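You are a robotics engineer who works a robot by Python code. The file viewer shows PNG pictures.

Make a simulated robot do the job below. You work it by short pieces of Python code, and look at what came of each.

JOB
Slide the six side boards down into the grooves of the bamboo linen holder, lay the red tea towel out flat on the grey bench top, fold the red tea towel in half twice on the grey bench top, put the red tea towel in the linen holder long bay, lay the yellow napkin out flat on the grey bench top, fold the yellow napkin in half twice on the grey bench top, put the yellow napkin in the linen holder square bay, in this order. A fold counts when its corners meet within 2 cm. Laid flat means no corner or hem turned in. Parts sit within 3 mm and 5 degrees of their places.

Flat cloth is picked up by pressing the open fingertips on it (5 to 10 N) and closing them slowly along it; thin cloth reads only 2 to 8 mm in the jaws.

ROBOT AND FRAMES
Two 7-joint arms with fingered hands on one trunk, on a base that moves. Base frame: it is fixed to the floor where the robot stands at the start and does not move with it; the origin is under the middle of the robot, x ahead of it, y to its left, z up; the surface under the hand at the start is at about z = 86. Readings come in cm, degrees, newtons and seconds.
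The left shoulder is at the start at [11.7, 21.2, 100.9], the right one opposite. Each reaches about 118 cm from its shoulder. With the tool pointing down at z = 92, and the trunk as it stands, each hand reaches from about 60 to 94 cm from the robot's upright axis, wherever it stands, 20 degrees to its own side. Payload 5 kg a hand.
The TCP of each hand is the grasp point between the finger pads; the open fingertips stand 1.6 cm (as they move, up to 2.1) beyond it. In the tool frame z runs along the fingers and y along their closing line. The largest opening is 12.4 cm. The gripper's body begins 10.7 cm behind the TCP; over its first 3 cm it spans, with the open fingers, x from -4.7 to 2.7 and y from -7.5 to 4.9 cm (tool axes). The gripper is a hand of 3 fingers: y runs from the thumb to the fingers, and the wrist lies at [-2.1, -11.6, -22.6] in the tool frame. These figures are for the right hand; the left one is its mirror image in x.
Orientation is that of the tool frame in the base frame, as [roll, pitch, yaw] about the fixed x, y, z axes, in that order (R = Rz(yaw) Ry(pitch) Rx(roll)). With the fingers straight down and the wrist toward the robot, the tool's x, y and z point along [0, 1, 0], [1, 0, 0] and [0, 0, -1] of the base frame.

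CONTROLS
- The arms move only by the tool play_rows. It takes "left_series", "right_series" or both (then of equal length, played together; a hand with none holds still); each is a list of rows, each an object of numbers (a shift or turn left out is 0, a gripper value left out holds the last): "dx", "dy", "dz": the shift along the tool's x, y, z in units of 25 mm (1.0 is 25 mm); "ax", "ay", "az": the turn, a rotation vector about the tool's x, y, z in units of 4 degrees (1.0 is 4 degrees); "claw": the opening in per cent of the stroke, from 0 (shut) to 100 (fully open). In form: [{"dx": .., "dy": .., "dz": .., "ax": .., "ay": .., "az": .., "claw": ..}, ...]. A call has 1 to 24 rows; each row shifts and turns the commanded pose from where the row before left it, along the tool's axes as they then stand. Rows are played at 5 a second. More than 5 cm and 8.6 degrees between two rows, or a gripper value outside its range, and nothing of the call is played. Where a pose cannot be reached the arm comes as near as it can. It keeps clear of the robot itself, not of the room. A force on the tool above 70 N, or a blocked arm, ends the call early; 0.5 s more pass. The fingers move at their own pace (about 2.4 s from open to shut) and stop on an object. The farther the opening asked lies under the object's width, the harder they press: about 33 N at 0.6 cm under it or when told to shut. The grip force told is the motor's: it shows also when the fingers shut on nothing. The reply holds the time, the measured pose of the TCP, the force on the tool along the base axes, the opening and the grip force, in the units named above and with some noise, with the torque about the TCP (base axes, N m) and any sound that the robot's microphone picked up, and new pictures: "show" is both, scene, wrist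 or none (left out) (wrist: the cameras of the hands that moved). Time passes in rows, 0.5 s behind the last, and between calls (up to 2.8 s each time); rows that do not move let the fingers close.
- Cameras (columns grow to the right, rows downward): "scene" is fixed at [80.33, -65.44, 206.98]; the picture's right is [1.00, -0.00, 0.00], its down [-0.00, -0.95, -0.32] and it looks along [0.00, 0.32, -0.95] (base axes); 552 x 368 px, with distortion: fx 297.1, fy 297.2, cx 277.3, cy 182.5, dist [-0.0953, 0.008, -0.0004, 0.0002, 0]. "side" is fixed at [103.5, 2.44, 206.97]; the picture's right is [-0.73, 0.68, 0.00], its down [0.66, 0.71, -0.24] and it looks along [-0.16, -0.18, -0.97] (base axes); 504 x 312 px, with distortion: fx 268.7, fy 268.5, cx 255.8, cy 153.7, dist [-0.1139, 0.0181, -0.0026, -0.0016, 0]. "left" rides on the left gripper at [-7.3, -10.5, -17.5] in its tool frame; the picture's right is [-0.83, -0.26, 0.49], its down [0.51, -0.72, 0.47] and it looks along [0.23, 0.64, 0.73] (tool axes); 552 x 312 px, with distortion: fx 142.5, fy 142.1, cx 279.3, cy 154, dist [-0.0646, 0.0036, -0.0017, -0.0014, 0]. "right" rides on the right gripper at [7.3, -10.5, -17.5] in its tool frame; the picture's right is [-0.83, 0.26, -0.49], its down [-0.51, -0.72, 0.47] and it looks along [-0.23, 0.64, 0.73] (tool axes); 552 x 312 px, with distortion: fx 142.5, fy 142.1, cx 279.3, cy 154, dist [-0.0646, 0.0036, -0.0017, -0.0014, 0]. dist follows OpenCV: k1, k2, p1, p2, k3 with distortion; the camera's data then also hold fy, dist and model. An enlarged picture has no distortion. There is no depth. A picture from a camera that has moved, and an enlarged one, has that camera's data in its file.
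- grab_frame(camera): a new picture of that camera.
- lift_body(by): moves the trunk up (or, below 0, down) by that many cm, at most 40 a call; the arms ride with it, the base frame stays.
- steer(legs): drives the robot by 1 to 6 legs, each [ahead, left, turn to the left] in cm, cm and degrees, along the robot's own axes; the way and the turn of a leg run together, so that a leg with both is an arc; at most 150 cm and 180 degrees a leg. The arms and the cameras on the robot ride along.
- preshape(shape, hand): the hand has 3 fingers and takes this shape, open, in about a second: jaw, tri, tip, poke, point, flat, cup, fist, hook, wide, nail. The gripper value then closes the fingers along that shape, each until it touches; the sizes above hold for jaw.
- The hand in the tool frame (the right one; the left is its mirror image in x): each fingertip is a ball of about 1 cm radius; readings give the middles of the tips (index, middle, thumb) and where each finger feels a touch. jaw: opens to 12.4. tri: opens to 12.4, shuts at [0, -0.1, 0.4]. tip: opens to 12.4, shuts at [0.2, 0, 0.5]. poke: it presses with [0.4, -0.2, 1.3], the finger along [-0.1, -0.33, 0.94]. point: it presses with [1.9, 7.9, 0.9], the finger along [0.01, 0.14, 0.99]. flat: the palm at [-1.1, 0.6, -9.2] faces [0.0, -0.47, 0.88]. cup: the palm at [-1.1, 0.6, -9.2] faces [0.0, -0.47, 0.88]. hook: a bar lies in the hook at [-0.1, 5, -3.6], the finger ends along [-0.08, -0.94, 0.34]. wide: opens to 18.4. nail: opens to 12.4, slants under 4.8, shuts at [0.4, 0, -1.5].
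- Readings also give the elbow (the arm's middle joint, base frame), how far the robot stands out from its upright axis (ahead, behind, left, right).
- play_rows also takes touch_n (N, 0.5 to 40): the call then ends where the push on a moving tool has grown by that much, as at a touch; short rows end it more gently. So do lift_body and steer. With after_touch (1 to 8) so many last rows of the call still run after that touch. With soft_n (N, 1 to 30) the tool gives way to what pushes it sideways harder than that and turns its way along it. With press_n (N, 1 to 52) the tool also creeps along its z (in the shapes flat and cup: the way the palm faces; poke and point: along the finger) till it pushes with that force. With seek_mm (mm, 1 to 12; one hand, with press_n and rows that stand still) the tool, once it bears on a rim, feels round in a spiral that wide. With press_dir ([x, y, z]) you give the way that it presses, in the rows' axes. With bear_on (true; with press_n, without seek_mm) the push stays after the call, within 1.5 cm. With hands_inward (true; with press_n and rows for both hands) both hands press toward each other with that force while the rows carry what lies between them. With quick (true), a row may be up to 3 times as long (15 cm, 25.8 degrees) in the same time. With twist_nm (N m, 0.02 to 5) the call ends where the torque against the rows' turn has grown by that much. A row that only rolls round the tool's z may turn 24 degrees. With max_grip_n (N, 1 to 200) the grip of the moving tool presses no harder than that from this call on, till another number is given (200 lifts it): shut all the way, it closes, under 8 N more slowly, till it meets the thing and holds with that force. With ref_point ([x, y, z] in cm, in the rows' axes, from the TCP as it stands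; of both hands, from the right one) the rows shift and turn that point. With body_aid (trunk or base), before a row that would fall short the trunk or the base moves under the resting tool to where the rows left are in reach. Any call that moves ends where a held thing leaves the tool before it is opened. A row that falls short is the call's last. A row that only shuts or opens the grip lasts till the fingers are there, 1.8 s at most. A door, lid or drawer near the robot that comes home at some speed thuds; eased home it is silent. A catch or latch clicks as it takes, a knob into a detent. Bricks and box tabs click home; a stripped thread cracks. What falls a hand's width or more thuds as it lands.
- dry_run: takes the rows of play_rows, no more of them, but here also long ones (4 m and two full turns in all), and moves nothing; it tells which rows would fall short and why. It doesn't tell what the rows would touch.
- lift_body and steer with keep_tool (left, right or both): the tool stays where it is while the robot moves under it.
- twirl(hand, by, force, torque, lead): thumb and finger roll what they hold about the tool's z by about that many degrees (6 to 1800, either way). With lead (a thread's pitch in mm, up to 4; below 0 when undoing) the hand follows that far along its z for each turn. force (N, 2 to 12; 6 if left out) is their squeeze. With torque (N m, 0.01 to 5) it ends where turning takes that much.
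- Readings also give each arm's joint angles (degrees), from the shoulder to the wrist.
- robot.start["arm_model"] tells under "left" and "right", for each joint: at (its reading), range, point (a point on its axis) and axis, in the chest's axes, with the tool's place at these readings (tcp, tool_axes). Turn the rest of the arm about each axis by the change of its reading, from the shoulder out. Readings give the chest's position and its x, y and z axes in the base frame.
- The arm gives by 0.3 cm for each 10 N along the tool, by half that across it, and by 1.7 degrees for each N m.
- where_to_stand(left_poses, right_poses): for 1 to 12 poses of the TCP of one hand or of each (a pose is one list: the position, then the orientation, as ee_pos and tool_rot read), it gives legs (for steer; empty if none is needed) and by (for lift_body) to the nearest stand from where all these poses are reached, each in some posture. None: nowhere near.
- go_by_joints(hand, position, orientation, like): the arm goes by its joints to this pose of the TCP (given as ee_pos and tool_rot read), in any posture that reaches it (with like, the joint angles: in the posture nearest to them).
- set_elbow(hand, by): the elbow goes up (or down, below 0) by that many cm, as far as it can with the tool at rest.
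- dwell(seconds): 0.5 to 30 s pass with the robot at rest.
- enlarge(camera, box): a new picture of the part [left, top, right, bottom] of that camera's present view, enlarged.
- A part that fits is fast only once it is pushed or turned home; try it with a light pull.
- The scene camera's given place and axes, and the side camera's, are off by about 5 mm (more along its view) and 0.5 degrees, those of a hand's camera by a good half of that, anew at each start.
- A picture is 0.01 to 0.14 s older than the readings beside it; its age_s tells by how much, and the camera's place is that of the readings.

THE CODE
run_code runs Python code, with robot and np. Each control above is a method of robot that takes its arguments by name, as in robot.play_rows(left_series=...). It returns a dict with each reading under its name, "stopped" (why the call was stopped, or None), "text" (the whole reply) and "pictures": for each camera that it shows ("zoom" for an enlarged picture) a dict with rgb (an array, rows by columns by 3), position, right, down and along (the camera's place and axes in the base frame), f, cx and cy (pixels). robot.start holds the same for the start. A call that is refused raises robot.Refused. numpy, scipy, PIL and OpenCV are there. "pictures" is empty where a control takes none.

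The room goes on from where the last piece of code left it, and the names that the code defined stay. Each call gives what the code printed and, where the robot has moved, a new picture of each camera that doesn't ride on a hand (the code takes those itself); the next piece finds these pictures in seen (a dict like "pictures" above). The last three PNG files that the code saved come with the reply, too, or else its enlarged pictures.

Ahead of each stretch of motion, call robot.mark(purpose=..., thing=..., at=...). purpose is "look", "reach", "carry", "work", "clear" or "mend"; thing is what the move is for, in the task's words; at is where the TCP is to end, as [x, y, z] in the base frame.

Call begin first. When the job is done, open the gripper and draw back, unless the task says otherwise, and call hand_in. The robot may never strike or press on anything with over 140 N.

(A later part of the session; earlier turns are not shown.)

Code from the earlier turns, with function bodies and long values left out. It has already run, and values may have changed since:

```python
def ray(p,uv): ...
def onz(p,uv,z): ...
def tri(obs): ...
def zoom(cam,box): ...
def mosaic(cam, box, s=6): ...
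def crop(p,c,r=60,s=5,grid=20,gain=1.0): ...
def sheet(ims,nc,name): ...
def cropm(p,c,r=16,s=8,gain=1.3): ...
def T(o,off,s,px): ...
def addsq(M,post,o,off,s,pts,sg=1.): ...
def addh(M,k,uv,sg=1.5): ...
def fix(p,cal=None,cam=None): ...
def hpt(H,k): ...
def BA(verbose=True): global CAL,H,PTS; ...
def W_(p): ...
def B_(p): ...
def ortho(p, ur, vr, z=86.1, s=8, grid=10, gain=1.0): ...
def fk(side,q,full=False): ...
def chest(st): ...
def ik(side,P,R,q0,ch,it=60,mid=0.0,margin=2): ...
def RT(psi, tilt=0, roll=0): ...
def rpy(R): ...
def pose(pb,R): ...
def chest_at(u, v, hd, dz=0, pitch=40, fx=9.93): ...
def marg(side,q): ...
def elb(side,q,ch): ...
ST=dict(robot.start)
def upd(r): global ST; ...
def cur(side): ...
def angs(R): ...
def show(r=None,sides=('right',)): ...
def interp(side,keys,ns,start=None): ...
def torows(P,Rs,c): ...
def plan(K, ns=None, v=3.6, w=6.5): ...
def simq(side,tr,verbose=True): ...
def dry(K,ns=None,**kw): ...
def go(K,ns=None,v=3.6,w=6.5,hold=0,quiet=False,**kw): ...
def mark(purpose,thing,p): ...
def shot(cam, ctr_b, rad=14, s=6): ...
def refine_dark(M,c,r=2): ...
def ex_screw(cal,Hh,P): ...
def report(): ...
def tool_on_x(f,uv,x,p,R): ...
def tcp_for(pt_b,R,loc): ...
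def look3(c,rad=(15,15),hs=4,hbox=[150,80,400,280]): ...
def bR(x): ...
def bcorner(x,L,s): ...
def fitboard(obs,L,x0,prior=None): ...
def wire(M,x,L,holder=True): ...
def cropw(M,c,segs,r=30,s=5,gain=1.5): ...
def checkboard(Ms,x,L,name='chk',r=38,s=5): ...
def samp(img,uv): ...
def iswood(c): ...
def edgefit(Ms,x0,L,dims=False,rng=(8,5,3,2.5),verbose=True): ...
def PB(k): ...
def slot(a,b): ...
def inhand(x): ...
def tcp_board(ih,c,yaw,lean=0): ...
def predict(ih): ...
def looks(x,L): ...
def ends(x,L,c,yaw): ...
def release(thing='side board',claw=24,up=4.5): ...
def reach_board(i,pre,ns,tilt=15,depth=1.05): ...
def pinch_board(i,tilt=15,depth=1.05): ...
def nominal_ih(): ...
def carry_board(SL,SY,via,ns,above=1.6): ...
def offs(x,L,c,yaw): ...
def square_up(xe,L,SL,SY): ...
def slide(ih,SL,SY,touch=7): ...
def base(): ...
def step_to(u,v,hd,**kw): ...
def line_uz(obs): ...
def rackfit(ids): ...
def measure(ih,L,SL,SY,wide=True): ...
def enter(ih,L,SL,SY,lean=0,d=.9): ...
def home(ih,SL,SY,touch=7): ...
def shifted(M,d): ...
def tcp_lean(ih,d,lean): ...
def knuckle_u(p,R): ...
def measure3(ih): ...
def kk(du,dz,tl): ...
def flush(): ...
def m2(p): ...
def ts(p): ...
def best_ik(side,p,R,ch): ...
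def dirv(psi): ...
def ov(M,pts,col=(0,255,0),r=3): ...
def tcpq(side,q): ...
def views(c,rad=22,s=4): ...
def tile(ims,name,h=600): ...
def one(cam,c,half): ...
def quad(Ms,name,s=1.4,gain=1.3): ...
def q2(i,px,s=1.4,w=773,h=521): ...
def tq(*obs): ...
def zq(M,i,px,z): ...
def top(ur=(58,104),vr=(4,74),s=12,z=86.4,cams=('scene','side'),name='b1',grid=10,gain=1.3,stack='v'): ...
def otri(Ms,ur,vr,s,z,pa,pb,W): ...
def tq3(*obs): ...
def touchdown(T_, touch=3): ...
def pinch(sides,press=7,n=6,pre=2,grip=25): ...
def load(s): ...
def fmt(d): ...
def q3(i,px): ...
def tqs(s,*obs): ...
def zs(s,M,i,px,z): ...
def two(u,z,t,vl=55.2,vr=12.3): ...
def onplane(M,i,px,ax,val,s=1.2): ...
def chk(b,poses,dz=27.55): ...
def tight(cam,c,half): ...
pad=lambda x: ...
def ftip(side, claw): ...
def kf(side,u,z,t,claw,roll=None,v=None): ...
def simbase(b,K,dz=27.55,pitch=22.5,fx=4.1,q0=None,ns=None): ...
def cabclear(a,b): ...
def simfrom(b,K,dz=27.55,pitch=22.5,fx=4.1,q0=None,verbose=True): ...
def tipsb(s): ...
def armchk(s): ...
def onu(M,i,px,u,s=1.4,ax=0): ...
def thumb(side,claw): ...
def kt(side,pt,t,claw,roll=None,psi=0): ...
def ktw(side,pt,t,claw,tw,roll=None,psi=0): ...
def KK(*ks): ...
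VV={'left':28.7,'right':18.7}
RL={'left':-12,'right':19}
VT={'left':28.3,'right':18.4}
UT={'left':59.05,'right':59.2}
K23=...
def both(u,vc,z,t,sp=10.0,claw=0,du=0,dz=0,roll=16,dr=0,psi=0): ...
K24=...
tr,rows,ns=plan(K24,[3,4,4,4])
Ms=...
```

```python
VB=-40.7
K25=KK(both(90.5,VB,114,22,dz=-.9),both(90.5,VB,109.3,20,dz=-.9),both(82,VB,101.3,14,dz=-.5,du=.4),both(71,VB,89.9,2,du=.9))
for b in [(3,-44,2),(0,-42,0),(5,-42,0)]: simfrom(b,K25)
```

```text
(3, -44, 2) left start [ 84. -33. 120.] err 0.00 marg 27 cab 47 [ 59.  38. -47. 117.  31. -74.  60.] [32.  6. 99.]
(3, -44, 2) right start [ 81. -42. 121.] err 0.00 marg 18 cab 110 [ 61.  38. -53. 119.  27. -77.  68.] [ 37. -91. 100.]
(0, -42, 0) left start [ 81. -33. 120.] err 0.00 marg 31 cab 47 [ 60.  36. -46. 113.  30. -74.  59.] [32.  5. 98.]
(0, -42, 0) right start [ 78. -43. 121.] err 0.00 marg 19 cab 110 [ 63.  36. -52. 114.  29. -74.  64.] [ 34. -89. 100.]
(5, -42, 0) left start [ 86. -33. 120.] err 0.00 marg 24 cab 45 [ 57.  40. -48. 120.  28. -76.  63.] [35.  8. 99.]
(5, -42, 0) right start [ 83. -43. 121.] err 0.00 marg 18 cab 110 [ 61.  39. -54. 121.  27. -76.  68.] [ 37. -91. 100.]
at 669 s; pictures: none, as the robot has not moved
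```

```python
mark('carry','red tea towel',(71,-45.7,89.9))
r=step_to(0,-45,2); print(r['stopped']); show(None,('left','right'))
gl=robot.grab_frame(camera='left')['pictures']['left']; gr=robot.grab_frame(camera='right')['pictures']['right']
quad([gl,gr,one('scene',(80,-40,95),50),one('side',(80,-40,95),45)],'b1',gain=1.5)
```

```text
leg [ -6.3 -35.4 -17.6] base [  0.33 -45.02   2.1 ]
None
left t 672.9 p [ 80.74 -33.8  120.07] psi/tilt/roll [-18.13  27.89 -15.66] F [ 0.39  0.37 -0.1 ] T [ 0.    0.   -0.01] w 0.01 gf 6.7
   tips [[-0.89, 0.66, 0.61], [1.57, 0.62, 0.58], [0.0, -1.46, 0.49]] q [68.9, 25.6, -19.4, 109.4, 46.1, -72.8, 19.8] elbow [ 38.7   -3.08 101.25]
right t 672.9 p [ 77.76 -43.3  120.81] psi/tilt/roll [-17.85  27.98  16.58] F [ 0.37 -0.39 -0.7 ] T [-0.04  0.07  0.  ] w 0.06 gf 16.0
   tips [[0.77, 0.2, 0.41], [-1.52, 0.32, 0.48], [0.04, -2.02, 0.29]] q [74.5, 14.3, -38.4, 117.8, -2.2, -100.7, 58.1] elbow [ 45.69 -74.56 102.05]
tile 773 521 scale 1.4
at 673 s; pictures: scene, side, b1.png
```

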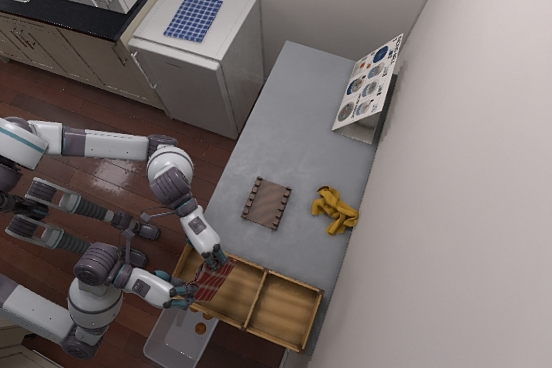

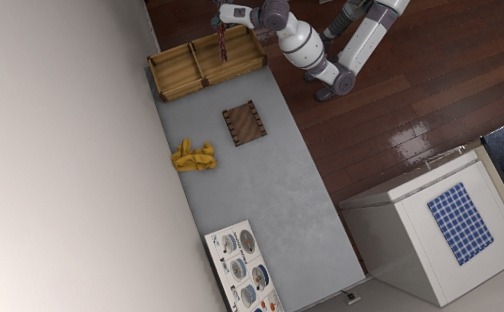

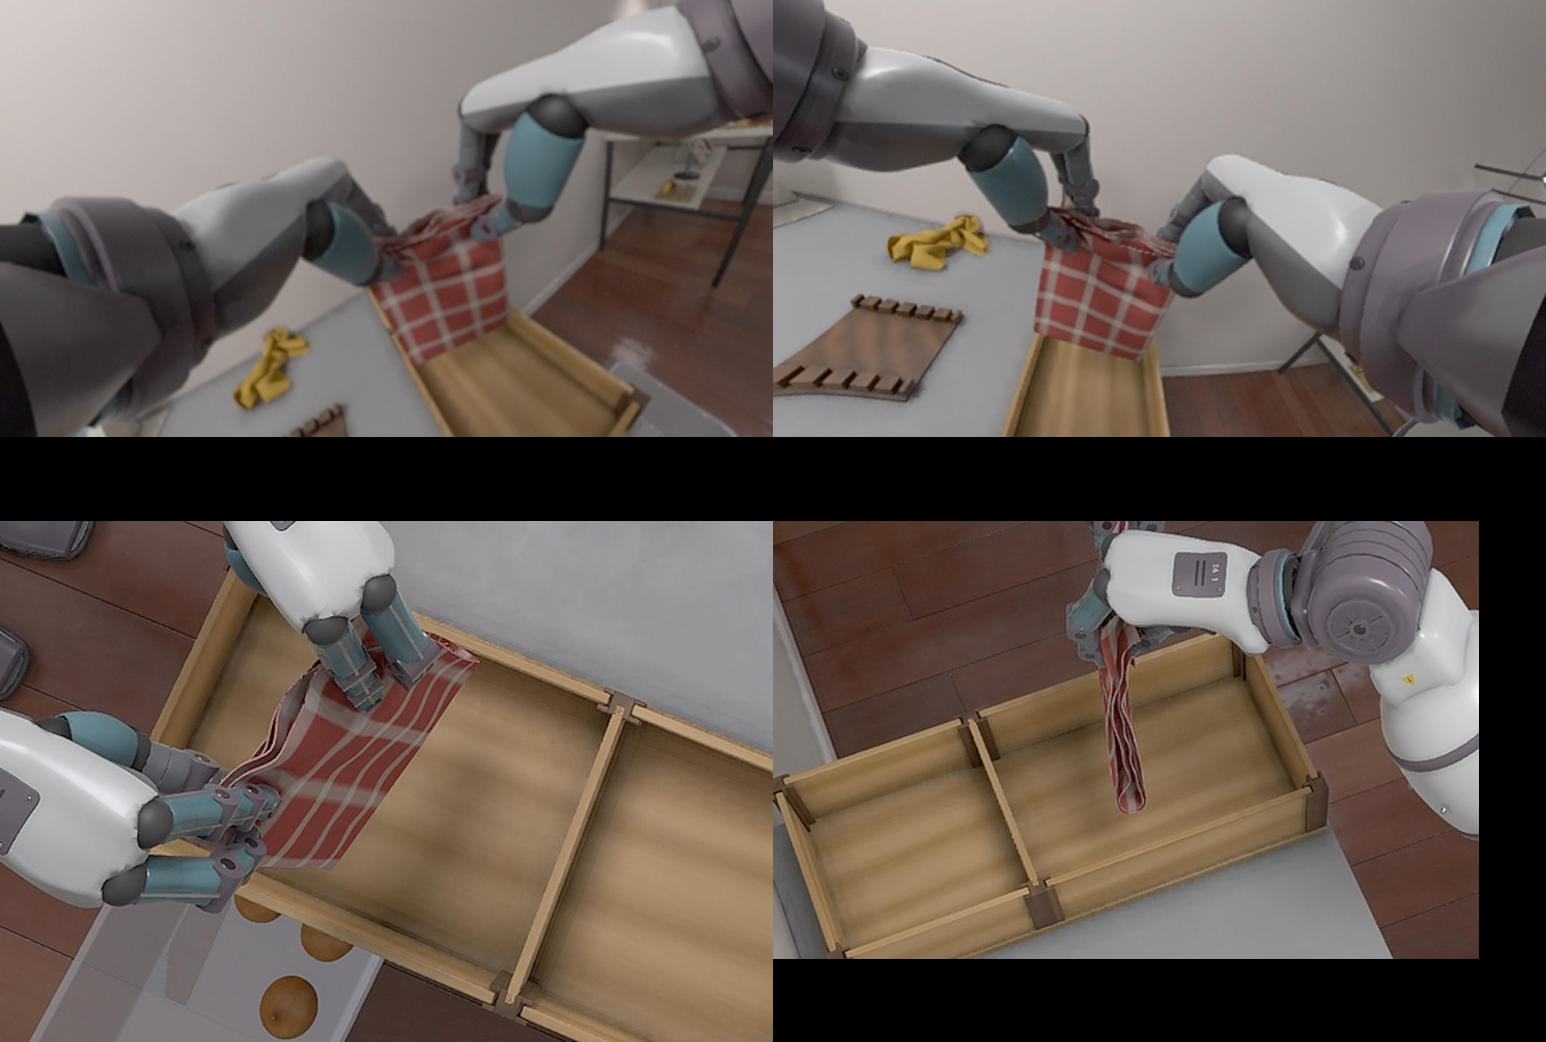

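```python
Ms=[tight('scene',(80,-38,99),26),tight('side',(82,-32,99),16),one('right',(80,-38,101),45),one('left',(80,-38,101),45)]
quad(Ms,'b1',gain=1.5)
```

```text
tile 773 521 scale 1.4
at 673 s; pictures: b1.png
```

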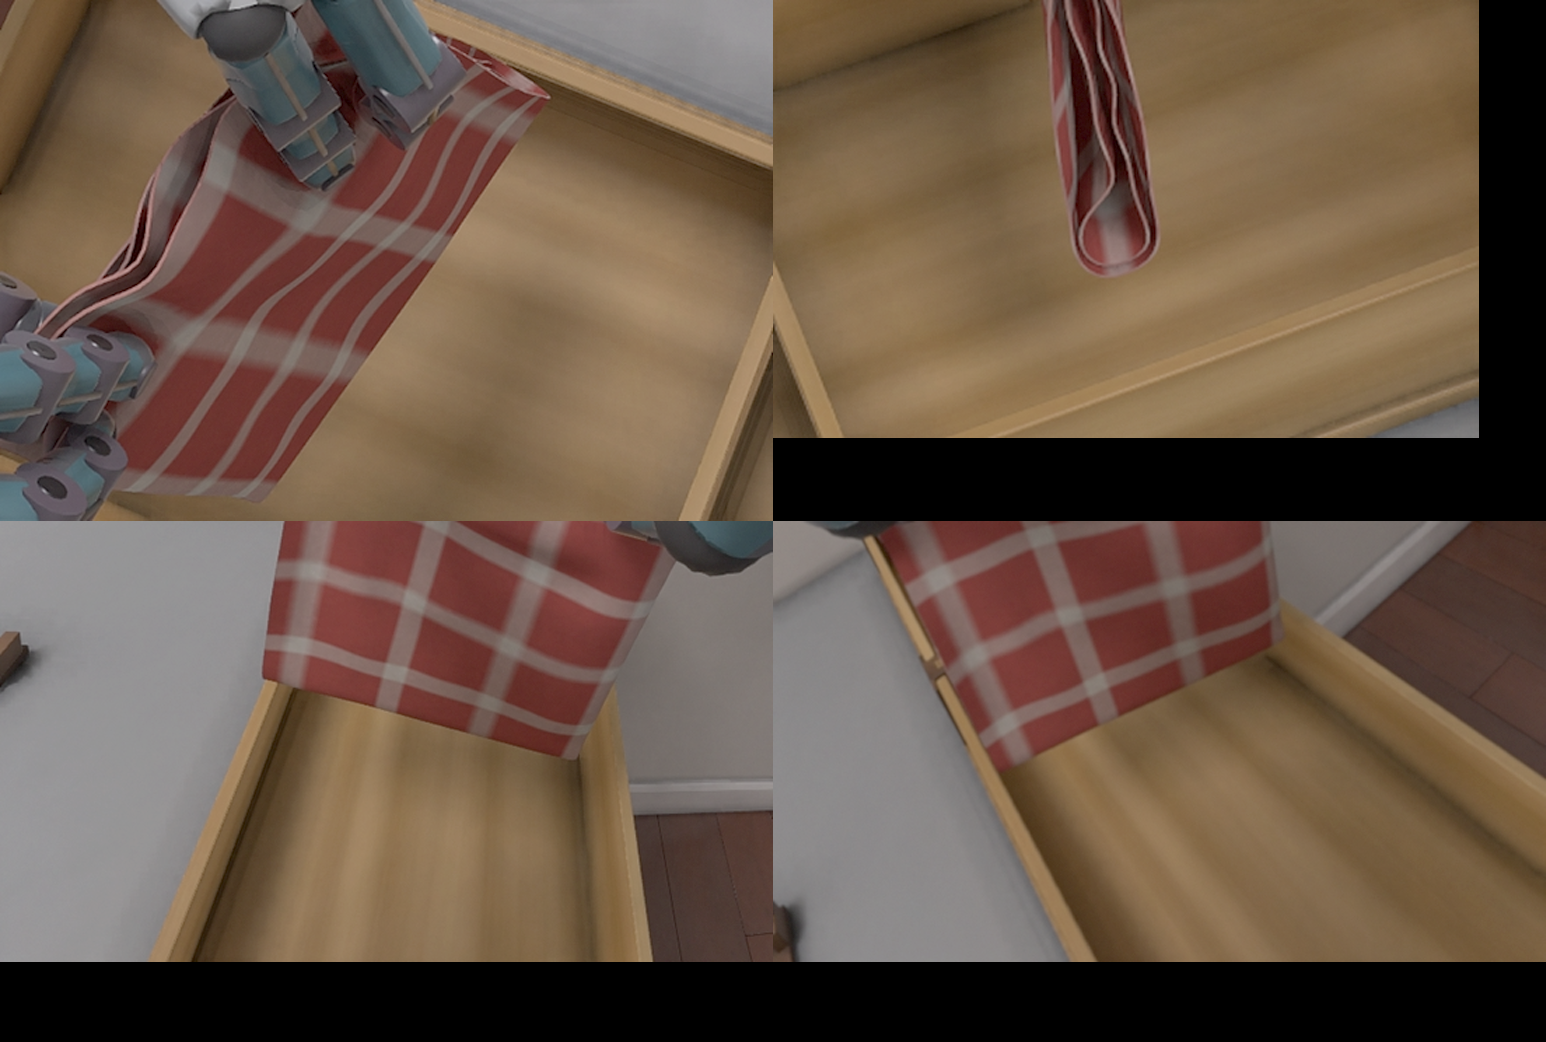

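```python
print('L far',tqs(1.4,(Ms[0],0,(550,97)),(Ms[1],1,(1085,272))),'L near',tqs(1.4,(Ms[1],1,(1150,265)),(Ms[2],2,(263,679))))
print('R',tqs(1.4,(Ms[0],0,(262,502)),(Ms[2],2,(573,760))))
c=(cur('left')[0]+cur('right')[0])/2; print(c)
```

```text
L far (array([ 83.95, -30.95,  99.67]), array([0.04, 0.04])) L near (array([ 81.85, -30.31,  99.96]), array([0.15, 0.15]))
R (array([ 79.6 , -47.66,  97.24]), array([0., 0.]))
[ 79.25 -38.55 120.44]
at 673 s; pictures: none, as the robot has not moved
```

```python
K25=KK(both(87,VB+.2,118,25,dz=-.9,psi=-4),both(90.6,VB,113,21,dz=-.9),both(90.7,VB,108.9,20,dz=-.9),both(88.8,VB,106.2,19,dz=-.8,du=.1),both(83,VB,100.6,15,dz=-.6,du=.3))
tr,rows,ns=plan(K25,[5,4,4,3,4]); print(robot.dry_run(left_series=rows['left'],right_series=rows['right'])['text'][:60])
mark('carry','red tea towel',(71.5,-45.7,90))
r=go(K25,ns=[5,4,4,3,4])
Ms=[tight('scene',(85,-40.7,90),26),tight('side',(85,-40.7,90),22),one('right',(84,-40.7,92),55),one('left',(84,-40.7,92),55)]
quad(Ms,'b1',gain=1.5)
Mt=top((58,100),(-56,-26),s=16,z=88,stack='h',name='b2',grid=5)
```

```text
every row is in reach
left fingertips at the last pose, as n
  | left joints allow a turn about the tool's z of: [210.0, -70.0]
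  | right joints allow a turn about the tool's z of: [70.0, -220.0]
left t 678.0 p [ 83.08 -35.86 100.32] psi/tilt/roll [ -0.06  15.49 -16.2 ] F [ 0.76 -0.57 -1.1 ] T [ 0.02 -0.02  0.  ] w 0.01 gf 6.4
   tips [[-1.01, 0.62, 0.59], [1.57, 0.62, 0.58], [0.01, -1.59, 0.49]] q [58.9, 20.3, -26.6, 104.2, 22.7, -73.1, 35.7] elbow [34.09 -7.75 94.38]
right t 678.0 p [ 82.86 -46.15 100.98] psi/tilt/roll [-0.34 15.34 15.67] F [-0.02 -0.22  0.1 ] T [ 0.   -0.01 -0.04] w 0.05 gf 15.4
   tips [[0.77, 0.2, 0.41], [-1.52, 0.32, 0.48], [0.04, -2.02, 0.29]] q [62.0, 21.3, -33.6, 105.5, 18.2, -75.5, 46.0] elbow [ 38.42 -80.73  95.78]
tile 773 521 scale 1.4
at 678 s; pictures: scene, side, b1.png, b2.png
```

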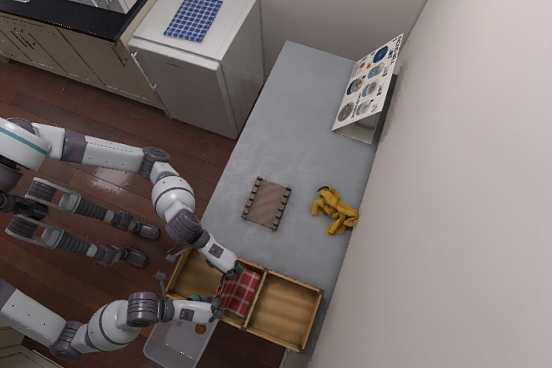

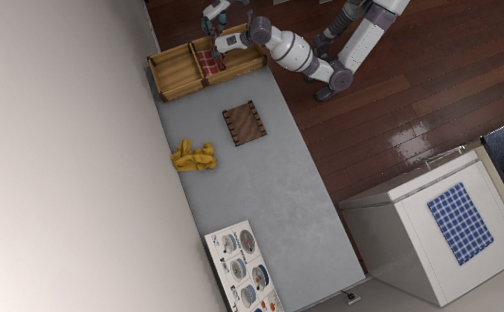

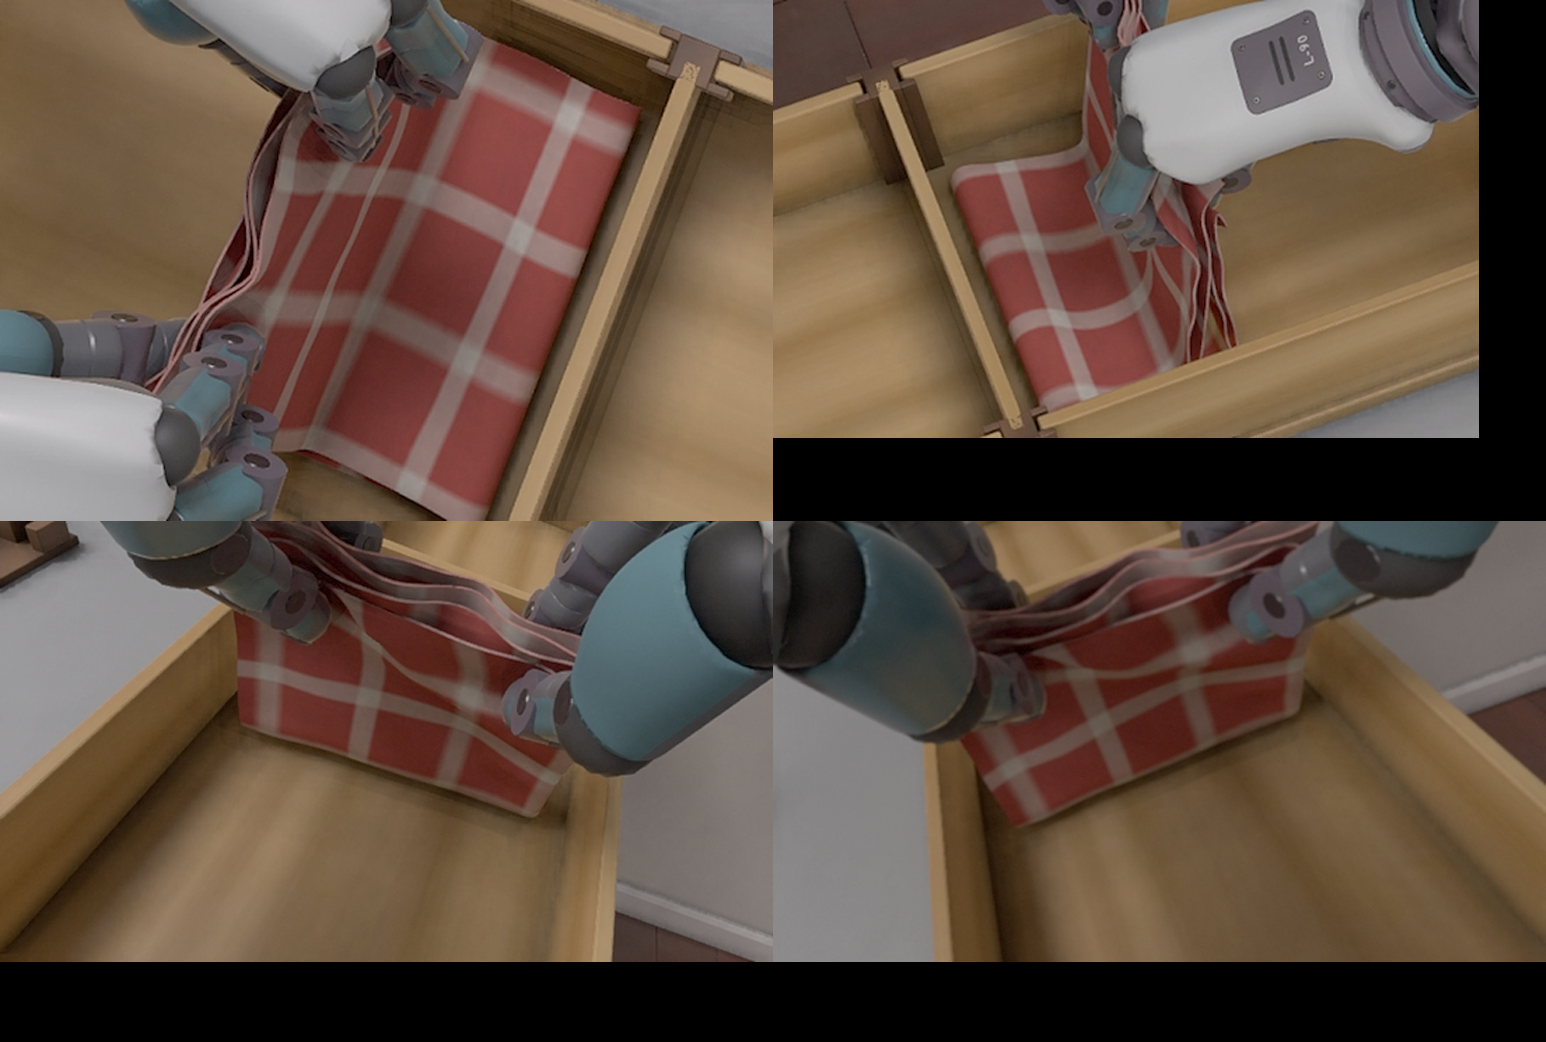

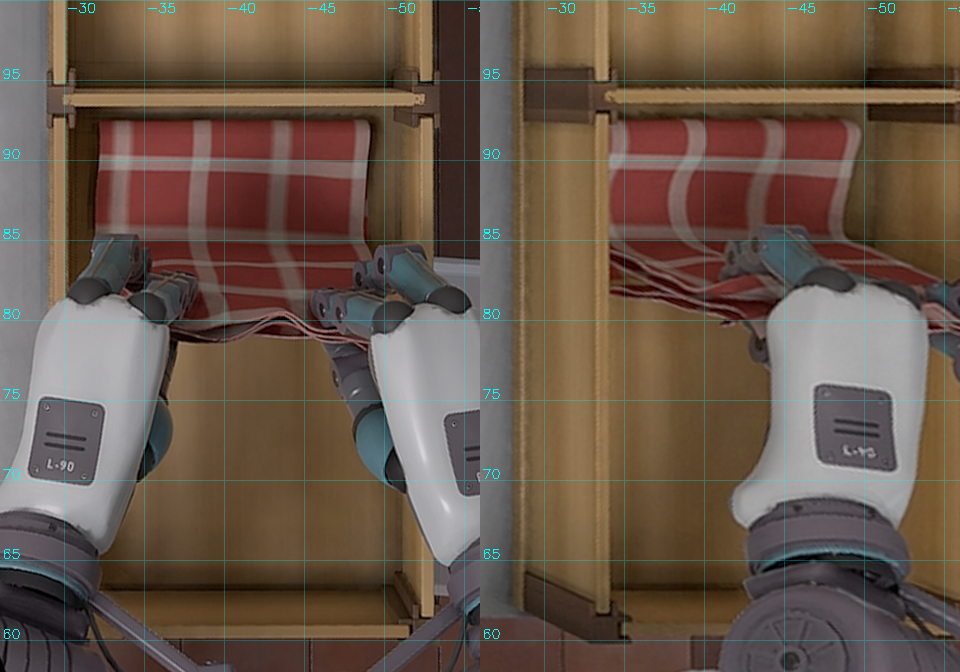

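```python
K26=KK(both(77,VB,95.1,11,dz=-.3,du=.6),both(73.0,VB,91.6,8,du=.8),both(71.2,VB,90.1,7,du=.9))
r=go(K26,ns=[4,3,3],touch_n=6)
for s in VV: print(s,tipsb(s).round(2))
Ms=[tight('scene',(72,-40.7,90),22),tight('side',(72,-40.7,90),20),one('right',(71,-38,89),45),one('left',(71,-43,89),45)]
quad(Ms,'b1',gain=1.7)
```

```text
| left joints allow a turn about the tool's z of: [220.0, -60.0]
  | right joints allow a turn about the tool's z of: [60.0, -230.0]
left t 685.8 p [ 71.73 -35.66  90.23] psi/tilt/roll [  0.31   6.84 -15.61] F [-0.01 -0.54  0.3 ] T [-0.   -0.02  0.03] w 0.01 gf 7.2
   tips [[-1.01, 0.62, 0.59], [1.57, 0.62, 0.58], [0.01, -1.59, 0.49]] q [45.8, 23.7, -26.8, 114.4, 21.5, -77.1, 39.6] elbow [25.44 -5.36 89.39]
right t 685.8 p [ 70.67 -45.39  90.1 ] psi/tilt/roll [ 0.32  6.92 16.02] F [ 0.61 -0.19  0.3 ] T [-0.01 -0.05  0.05] w 0.05 gf 14.7
   tips [[0.83, 0.08, 0.37], [-1.52, 0.32, 0.48], [0.04, -2.02, 0.29]] q [48.8, 24.2, -35.4, 115.9, 16.3, -78.8, 50.8] elbow [ 29.58 -83.16  90.25]
left [[ 72.39 -36.79  90.01]
 [ 72.46 -34.3   89.33]
 [ 70.21 -35.79  89.57]]
right [[ 70.76 -44.49  89.98]
 [ 71.1  -46.71  89.26]
 [ 68.69 -45.28  89.59]]
tile 773 521 scale 1.4
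at 686 s; pictures: scene, side, b1.png
```

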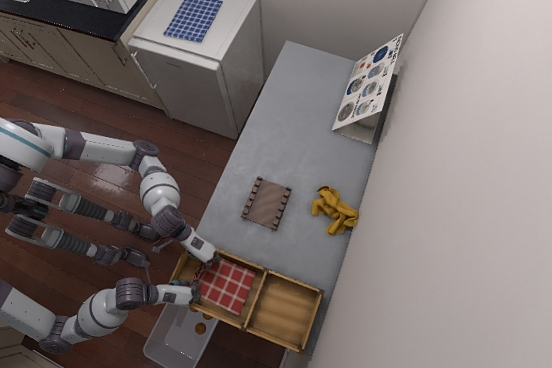

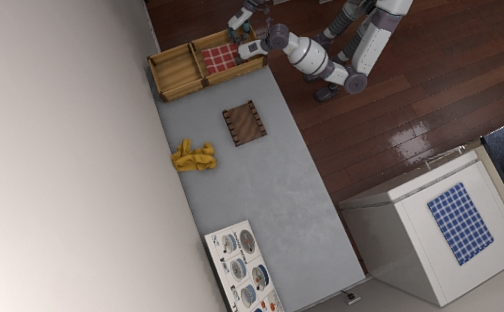

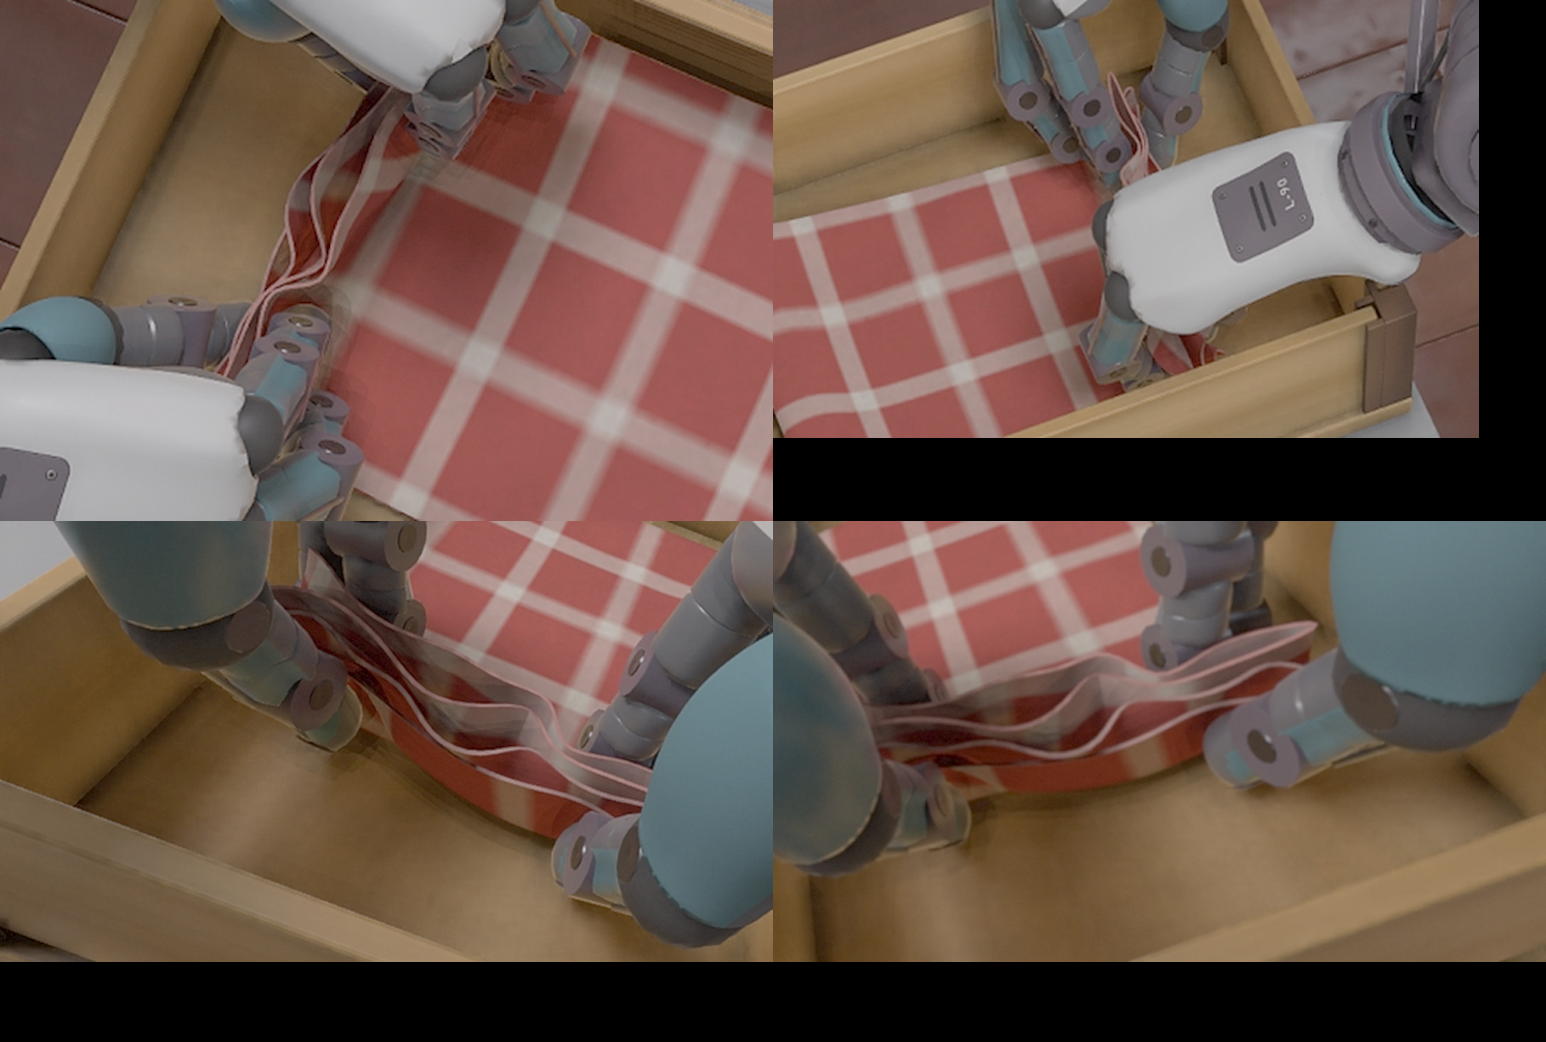

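```python
K27=KK(both(71.2,VB,90.7,7,du=.9,claw=22),both(71.3,VB,91.4,7,du=.9,claw=44),both(71.3,VB,91.6,7,du=.9,claw=44),both(71.3,VB,96,8,du=.9,claw=52))
mark('clear','red tea towel',K27['right'][-1][0])
r=go(K27,ns=[3,3,2,4],quiet=True); print(r['stopped'],ST['left_force'],ST['right_force'])
Ms=[tight('scene',(71,-40.7,89),20),tight('side',(71,-40.7,89),20),one('right',(70,-37,88),32),one('left',(70,-41,88),36)]
quad(Ms,'b1',gain=1.8)
```

```text
None [-0.1, -0.4, 0.4] [0.0, 1.0, -0.3]
tile 773 521 scale 1.4
at 689 s; pictures: scene, side, b1.png
```

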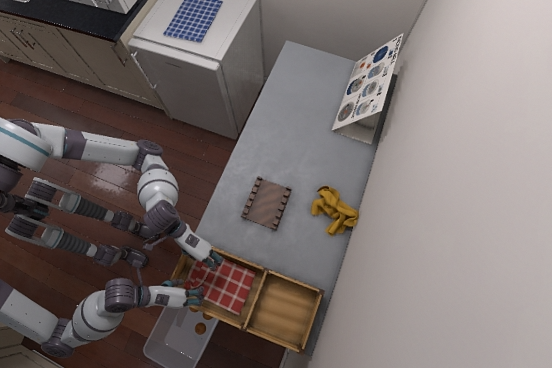

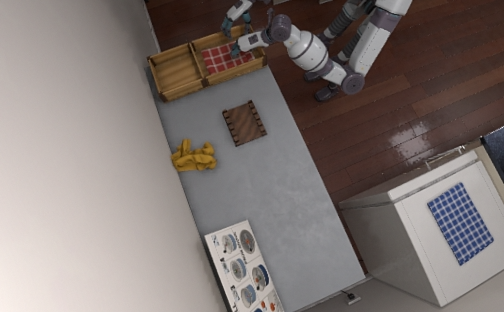

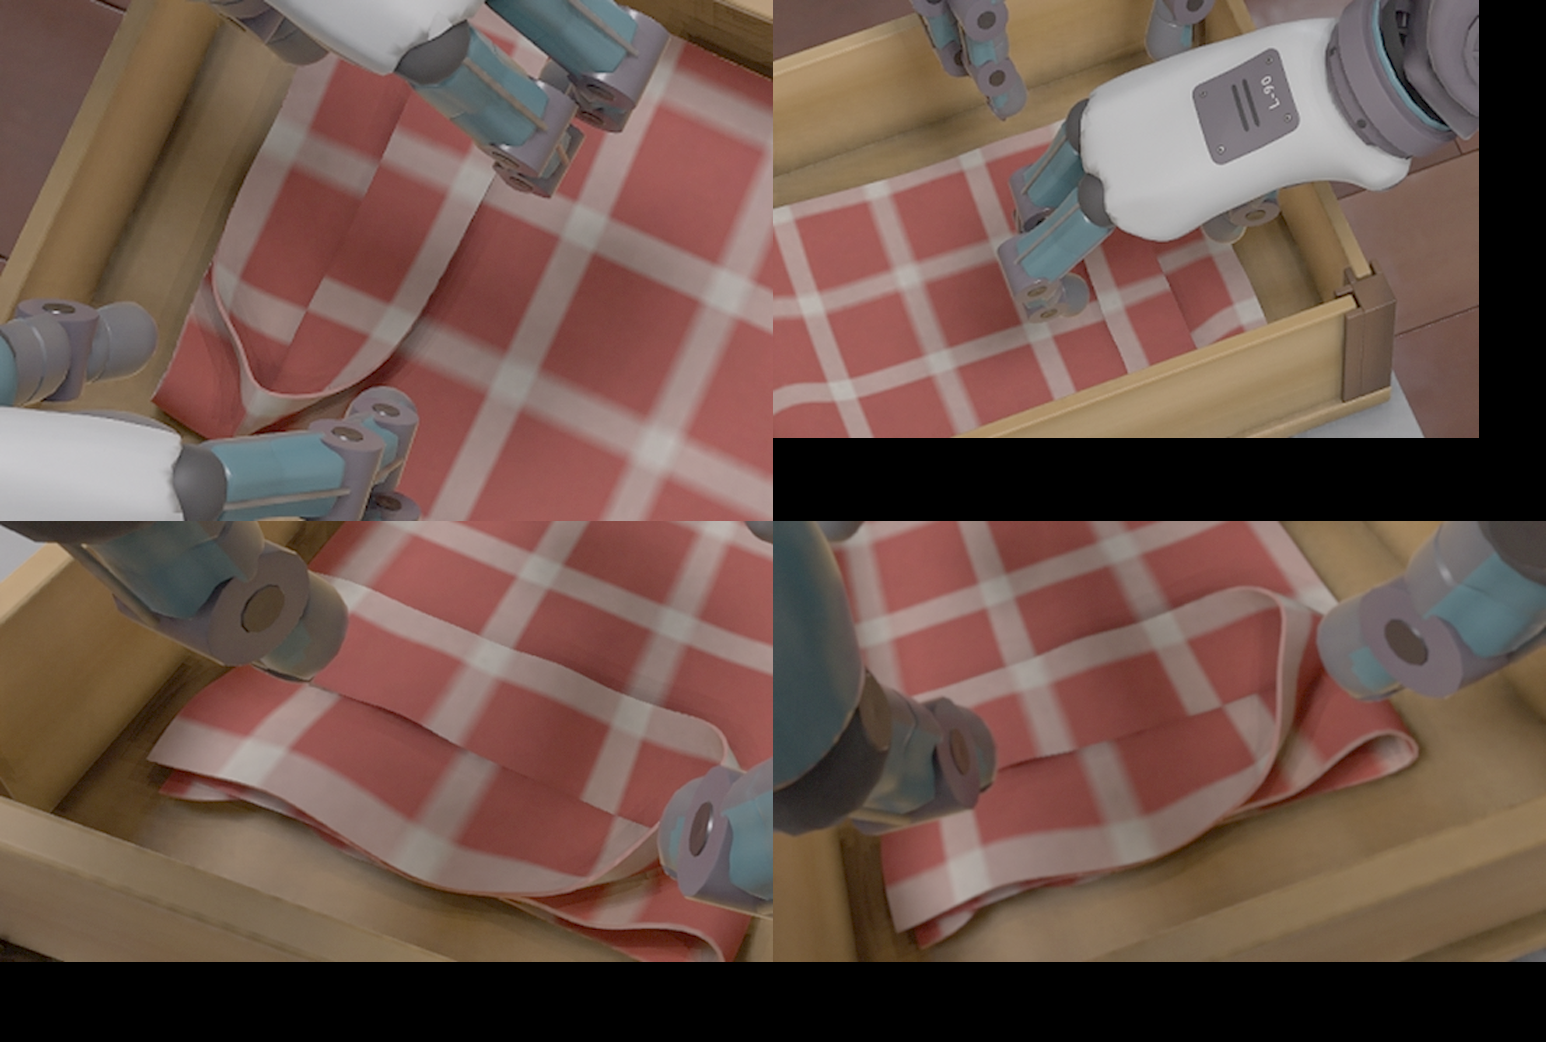

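```python
Ms=[tight('right',(67.5,-33,87.8),11),tight('left',(67.5,-33,87.8),11),one('right',(73,-38,88.5),30),one('left',(73,-42,88.5),30)]
quad(Ms,'b1',gain=2.0)
Mt=top((60,96),(-54,-28),s=22,z=88,stack='h',name='b2',grid=2)
```

```text
tile 773 521 scale 1.4
at 689 s; pictures: b1.png, b2.png
```

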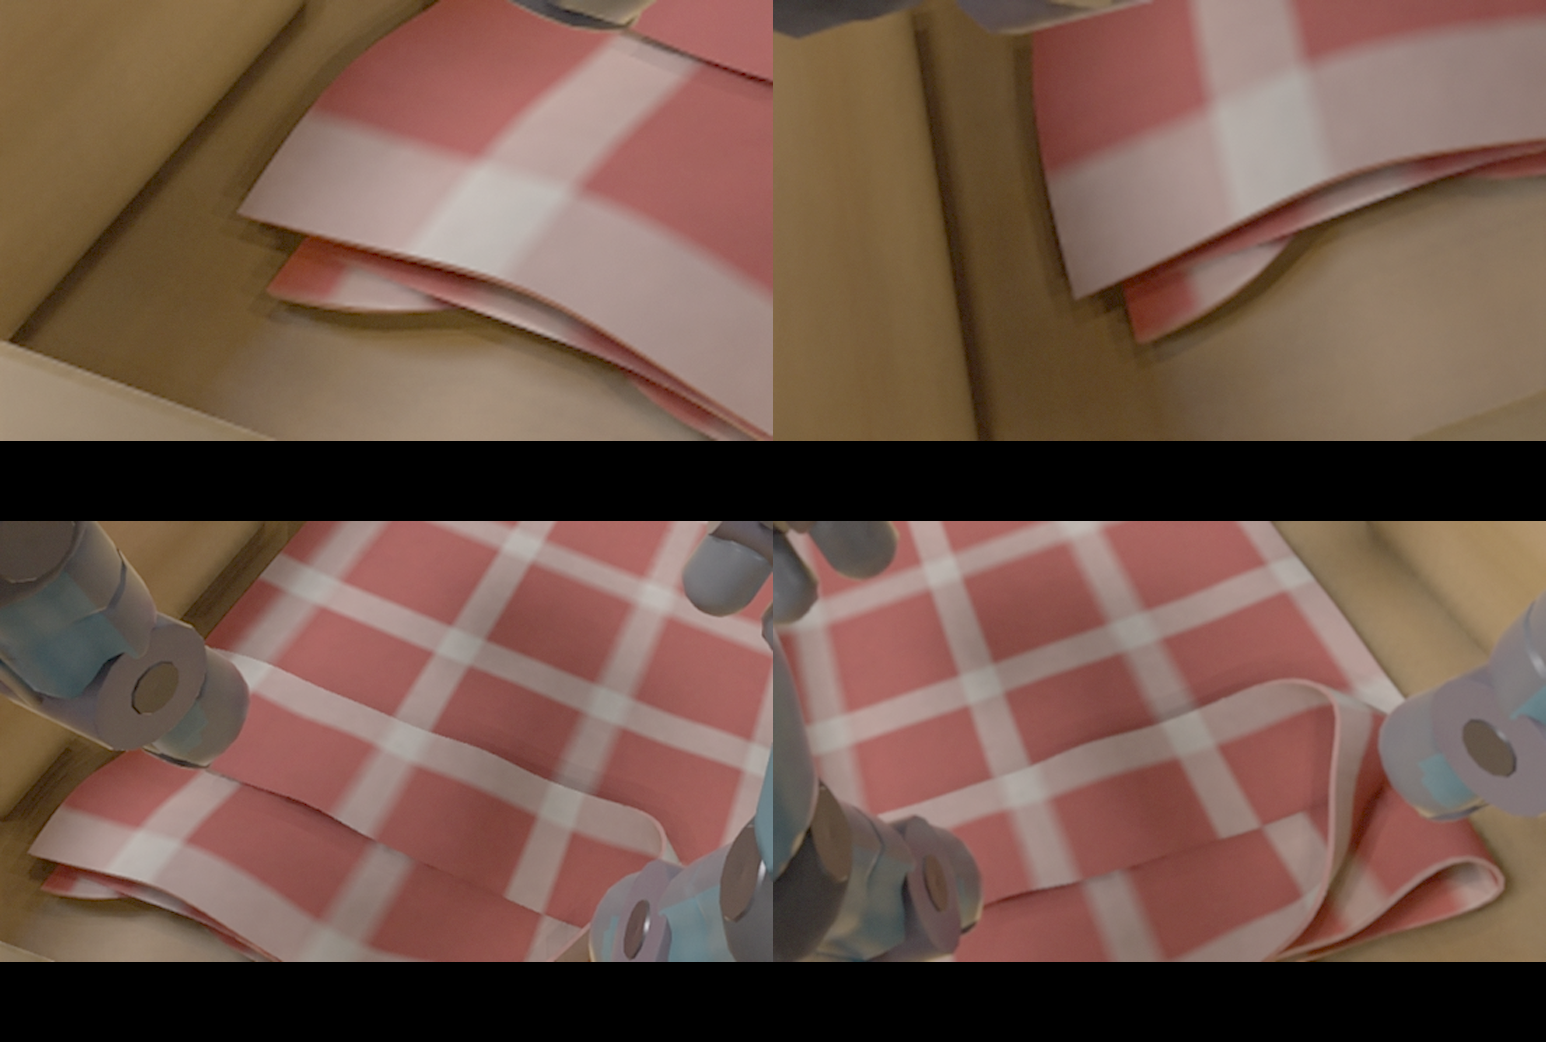

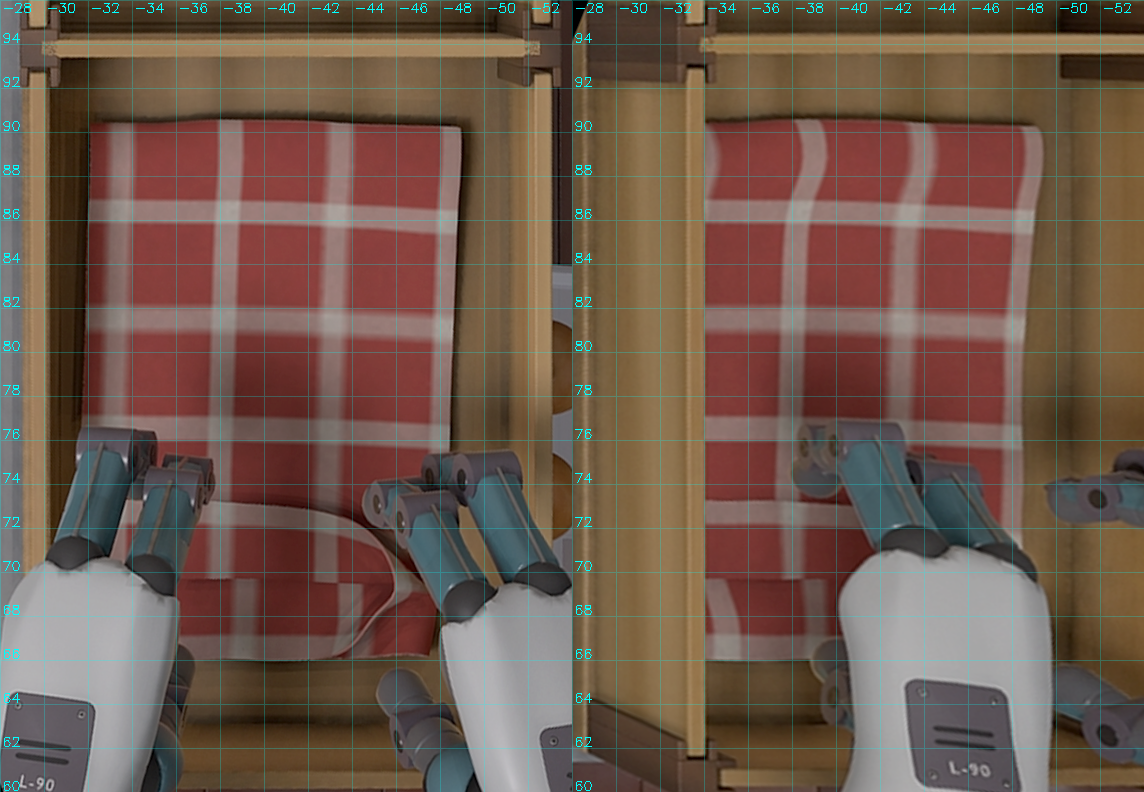

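```python
M2=[tight('scene',(71,-42,89),11),tight('side',(72,-38,89),9),Ms[2],Ms[3]]
quad(M2,'b1',gain=2.0)
print('hem s2',tqs(1.4,(Ms[2],2,(413,728)),(Ms[3],3,(1012,770))))
print('hem s3',tqs(1.4,(Ms[2],2,(572,787)),(Ms[3],3,(1175,705))))
print('lying x s2',tqs(1.4,(Ms[2],2,(458,648)),(Ms[3],3,(982,682))))
print('lying x s3',tqs(1.4,(Ms[2],2,(612,702)),(Ms[3],3,(1135,630))))
print('crease s2',tqs(1.4,(Ms[2],2,(357,830)),(Ms[3],3,(1058,883))))
print('crease s3',tqs(1.4,(Ms[2],2,(527,907)),(Ms[3],3,(1240,832))))
```

```text
tile 773 521 scale 1.4
hem s2 (array([ 73.39, -38.24,  88.21]), array([0.06, 0.06]))
hem s3 (array([ 73.02, -43.05,  88.93]), array([0.13, 0.13]))
lying x s2 (array([ 76.1 , -38.36,  88.8 ]), array([0.08, 0.08]))
lying x s3 (array([ 76.12, -43.2 ,  88.72]), array([0.04, 0.04]))
crease s2 (array([ 69.96, -38.3 ,  88.26]), array([0.01, 0.01]))
crease s3 (array([ 69.61, -43.08,  88.2 ]), array([0.01, 0.01]))
at 689 s; pictures: b1.png
```

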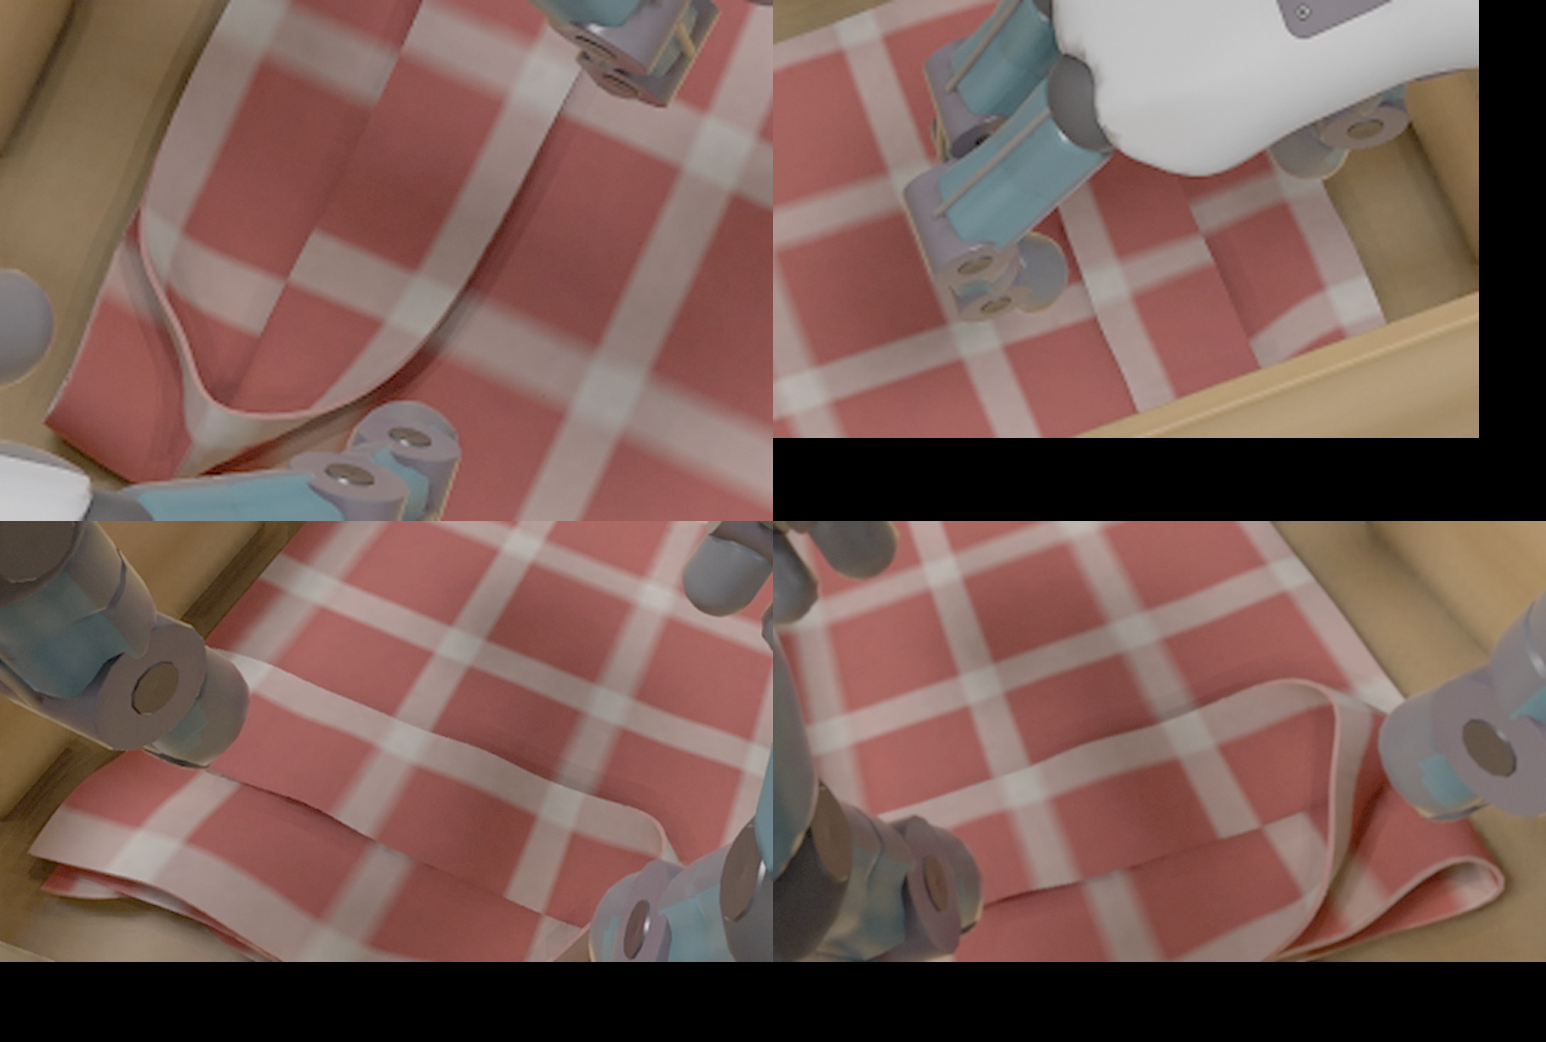

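```python
K28={'right':[((74.8,-44.9,93.5),RT(0,6,11),18),((76.0,-44.4,89.75),RT(0,4,8),2)]}
K29={'right':[((72,-44.4,89.7),RT(0,1,8),2),((67.8,-44.2,89.9),RT(0,-7,8),2)]}
tr,rows,ns=plan({'right':K28['right']+K29['right']},[4,3,4,4]); print(robot.dry_run(right_series=rows['right'])['text'][:60])
mark('mend','red tea towel',K29['right'][-1][0])
r=go(K28,ns=[4,3],quiet=True)
r=go(K29,ns=[4,4],touch_n=4)
print(tipsb('right').round(2))
Ms=[tight('scene',(71,-40.7,89),16),tight('side',(71,-40.7,89),14),one('right',(70,-38,88),40),one('left',(70,-41,88),36)]
quad(Ms,'b1',gain=1.9)
```

```text
every row is in reach
right fingertips at the last pose, as 
  | right joints allow a turn about the tool's z of: [30.0, -230.0]
right t 694.3 p [ 67.79 -44.25  89.98] psi/tilt/roll [-0.03 -6.44  7.75] F [-0.9  -0.99  0.  ] T [-0.01 -0.03 -0.02] w 0.21 gf 0.1
   tips [[0.78, 1.08, 0.5], [-1.48, 1.1, 0.51], [0.06, -1.19, 0.33]] q [55.3, 20.3, -38.6, 112.8, 21.1, -97.3, 50.4] elbow [ 34.44 -79.74  92.19]
[[ 68.82 -43.41  89.47]
 [ 68.8  -45.65  89.16]
 [ 66.57 -44.15  89.8 ]]
tile 773 521 scale 1.4
at 695 s; pictures: scene, side, b1.png
```

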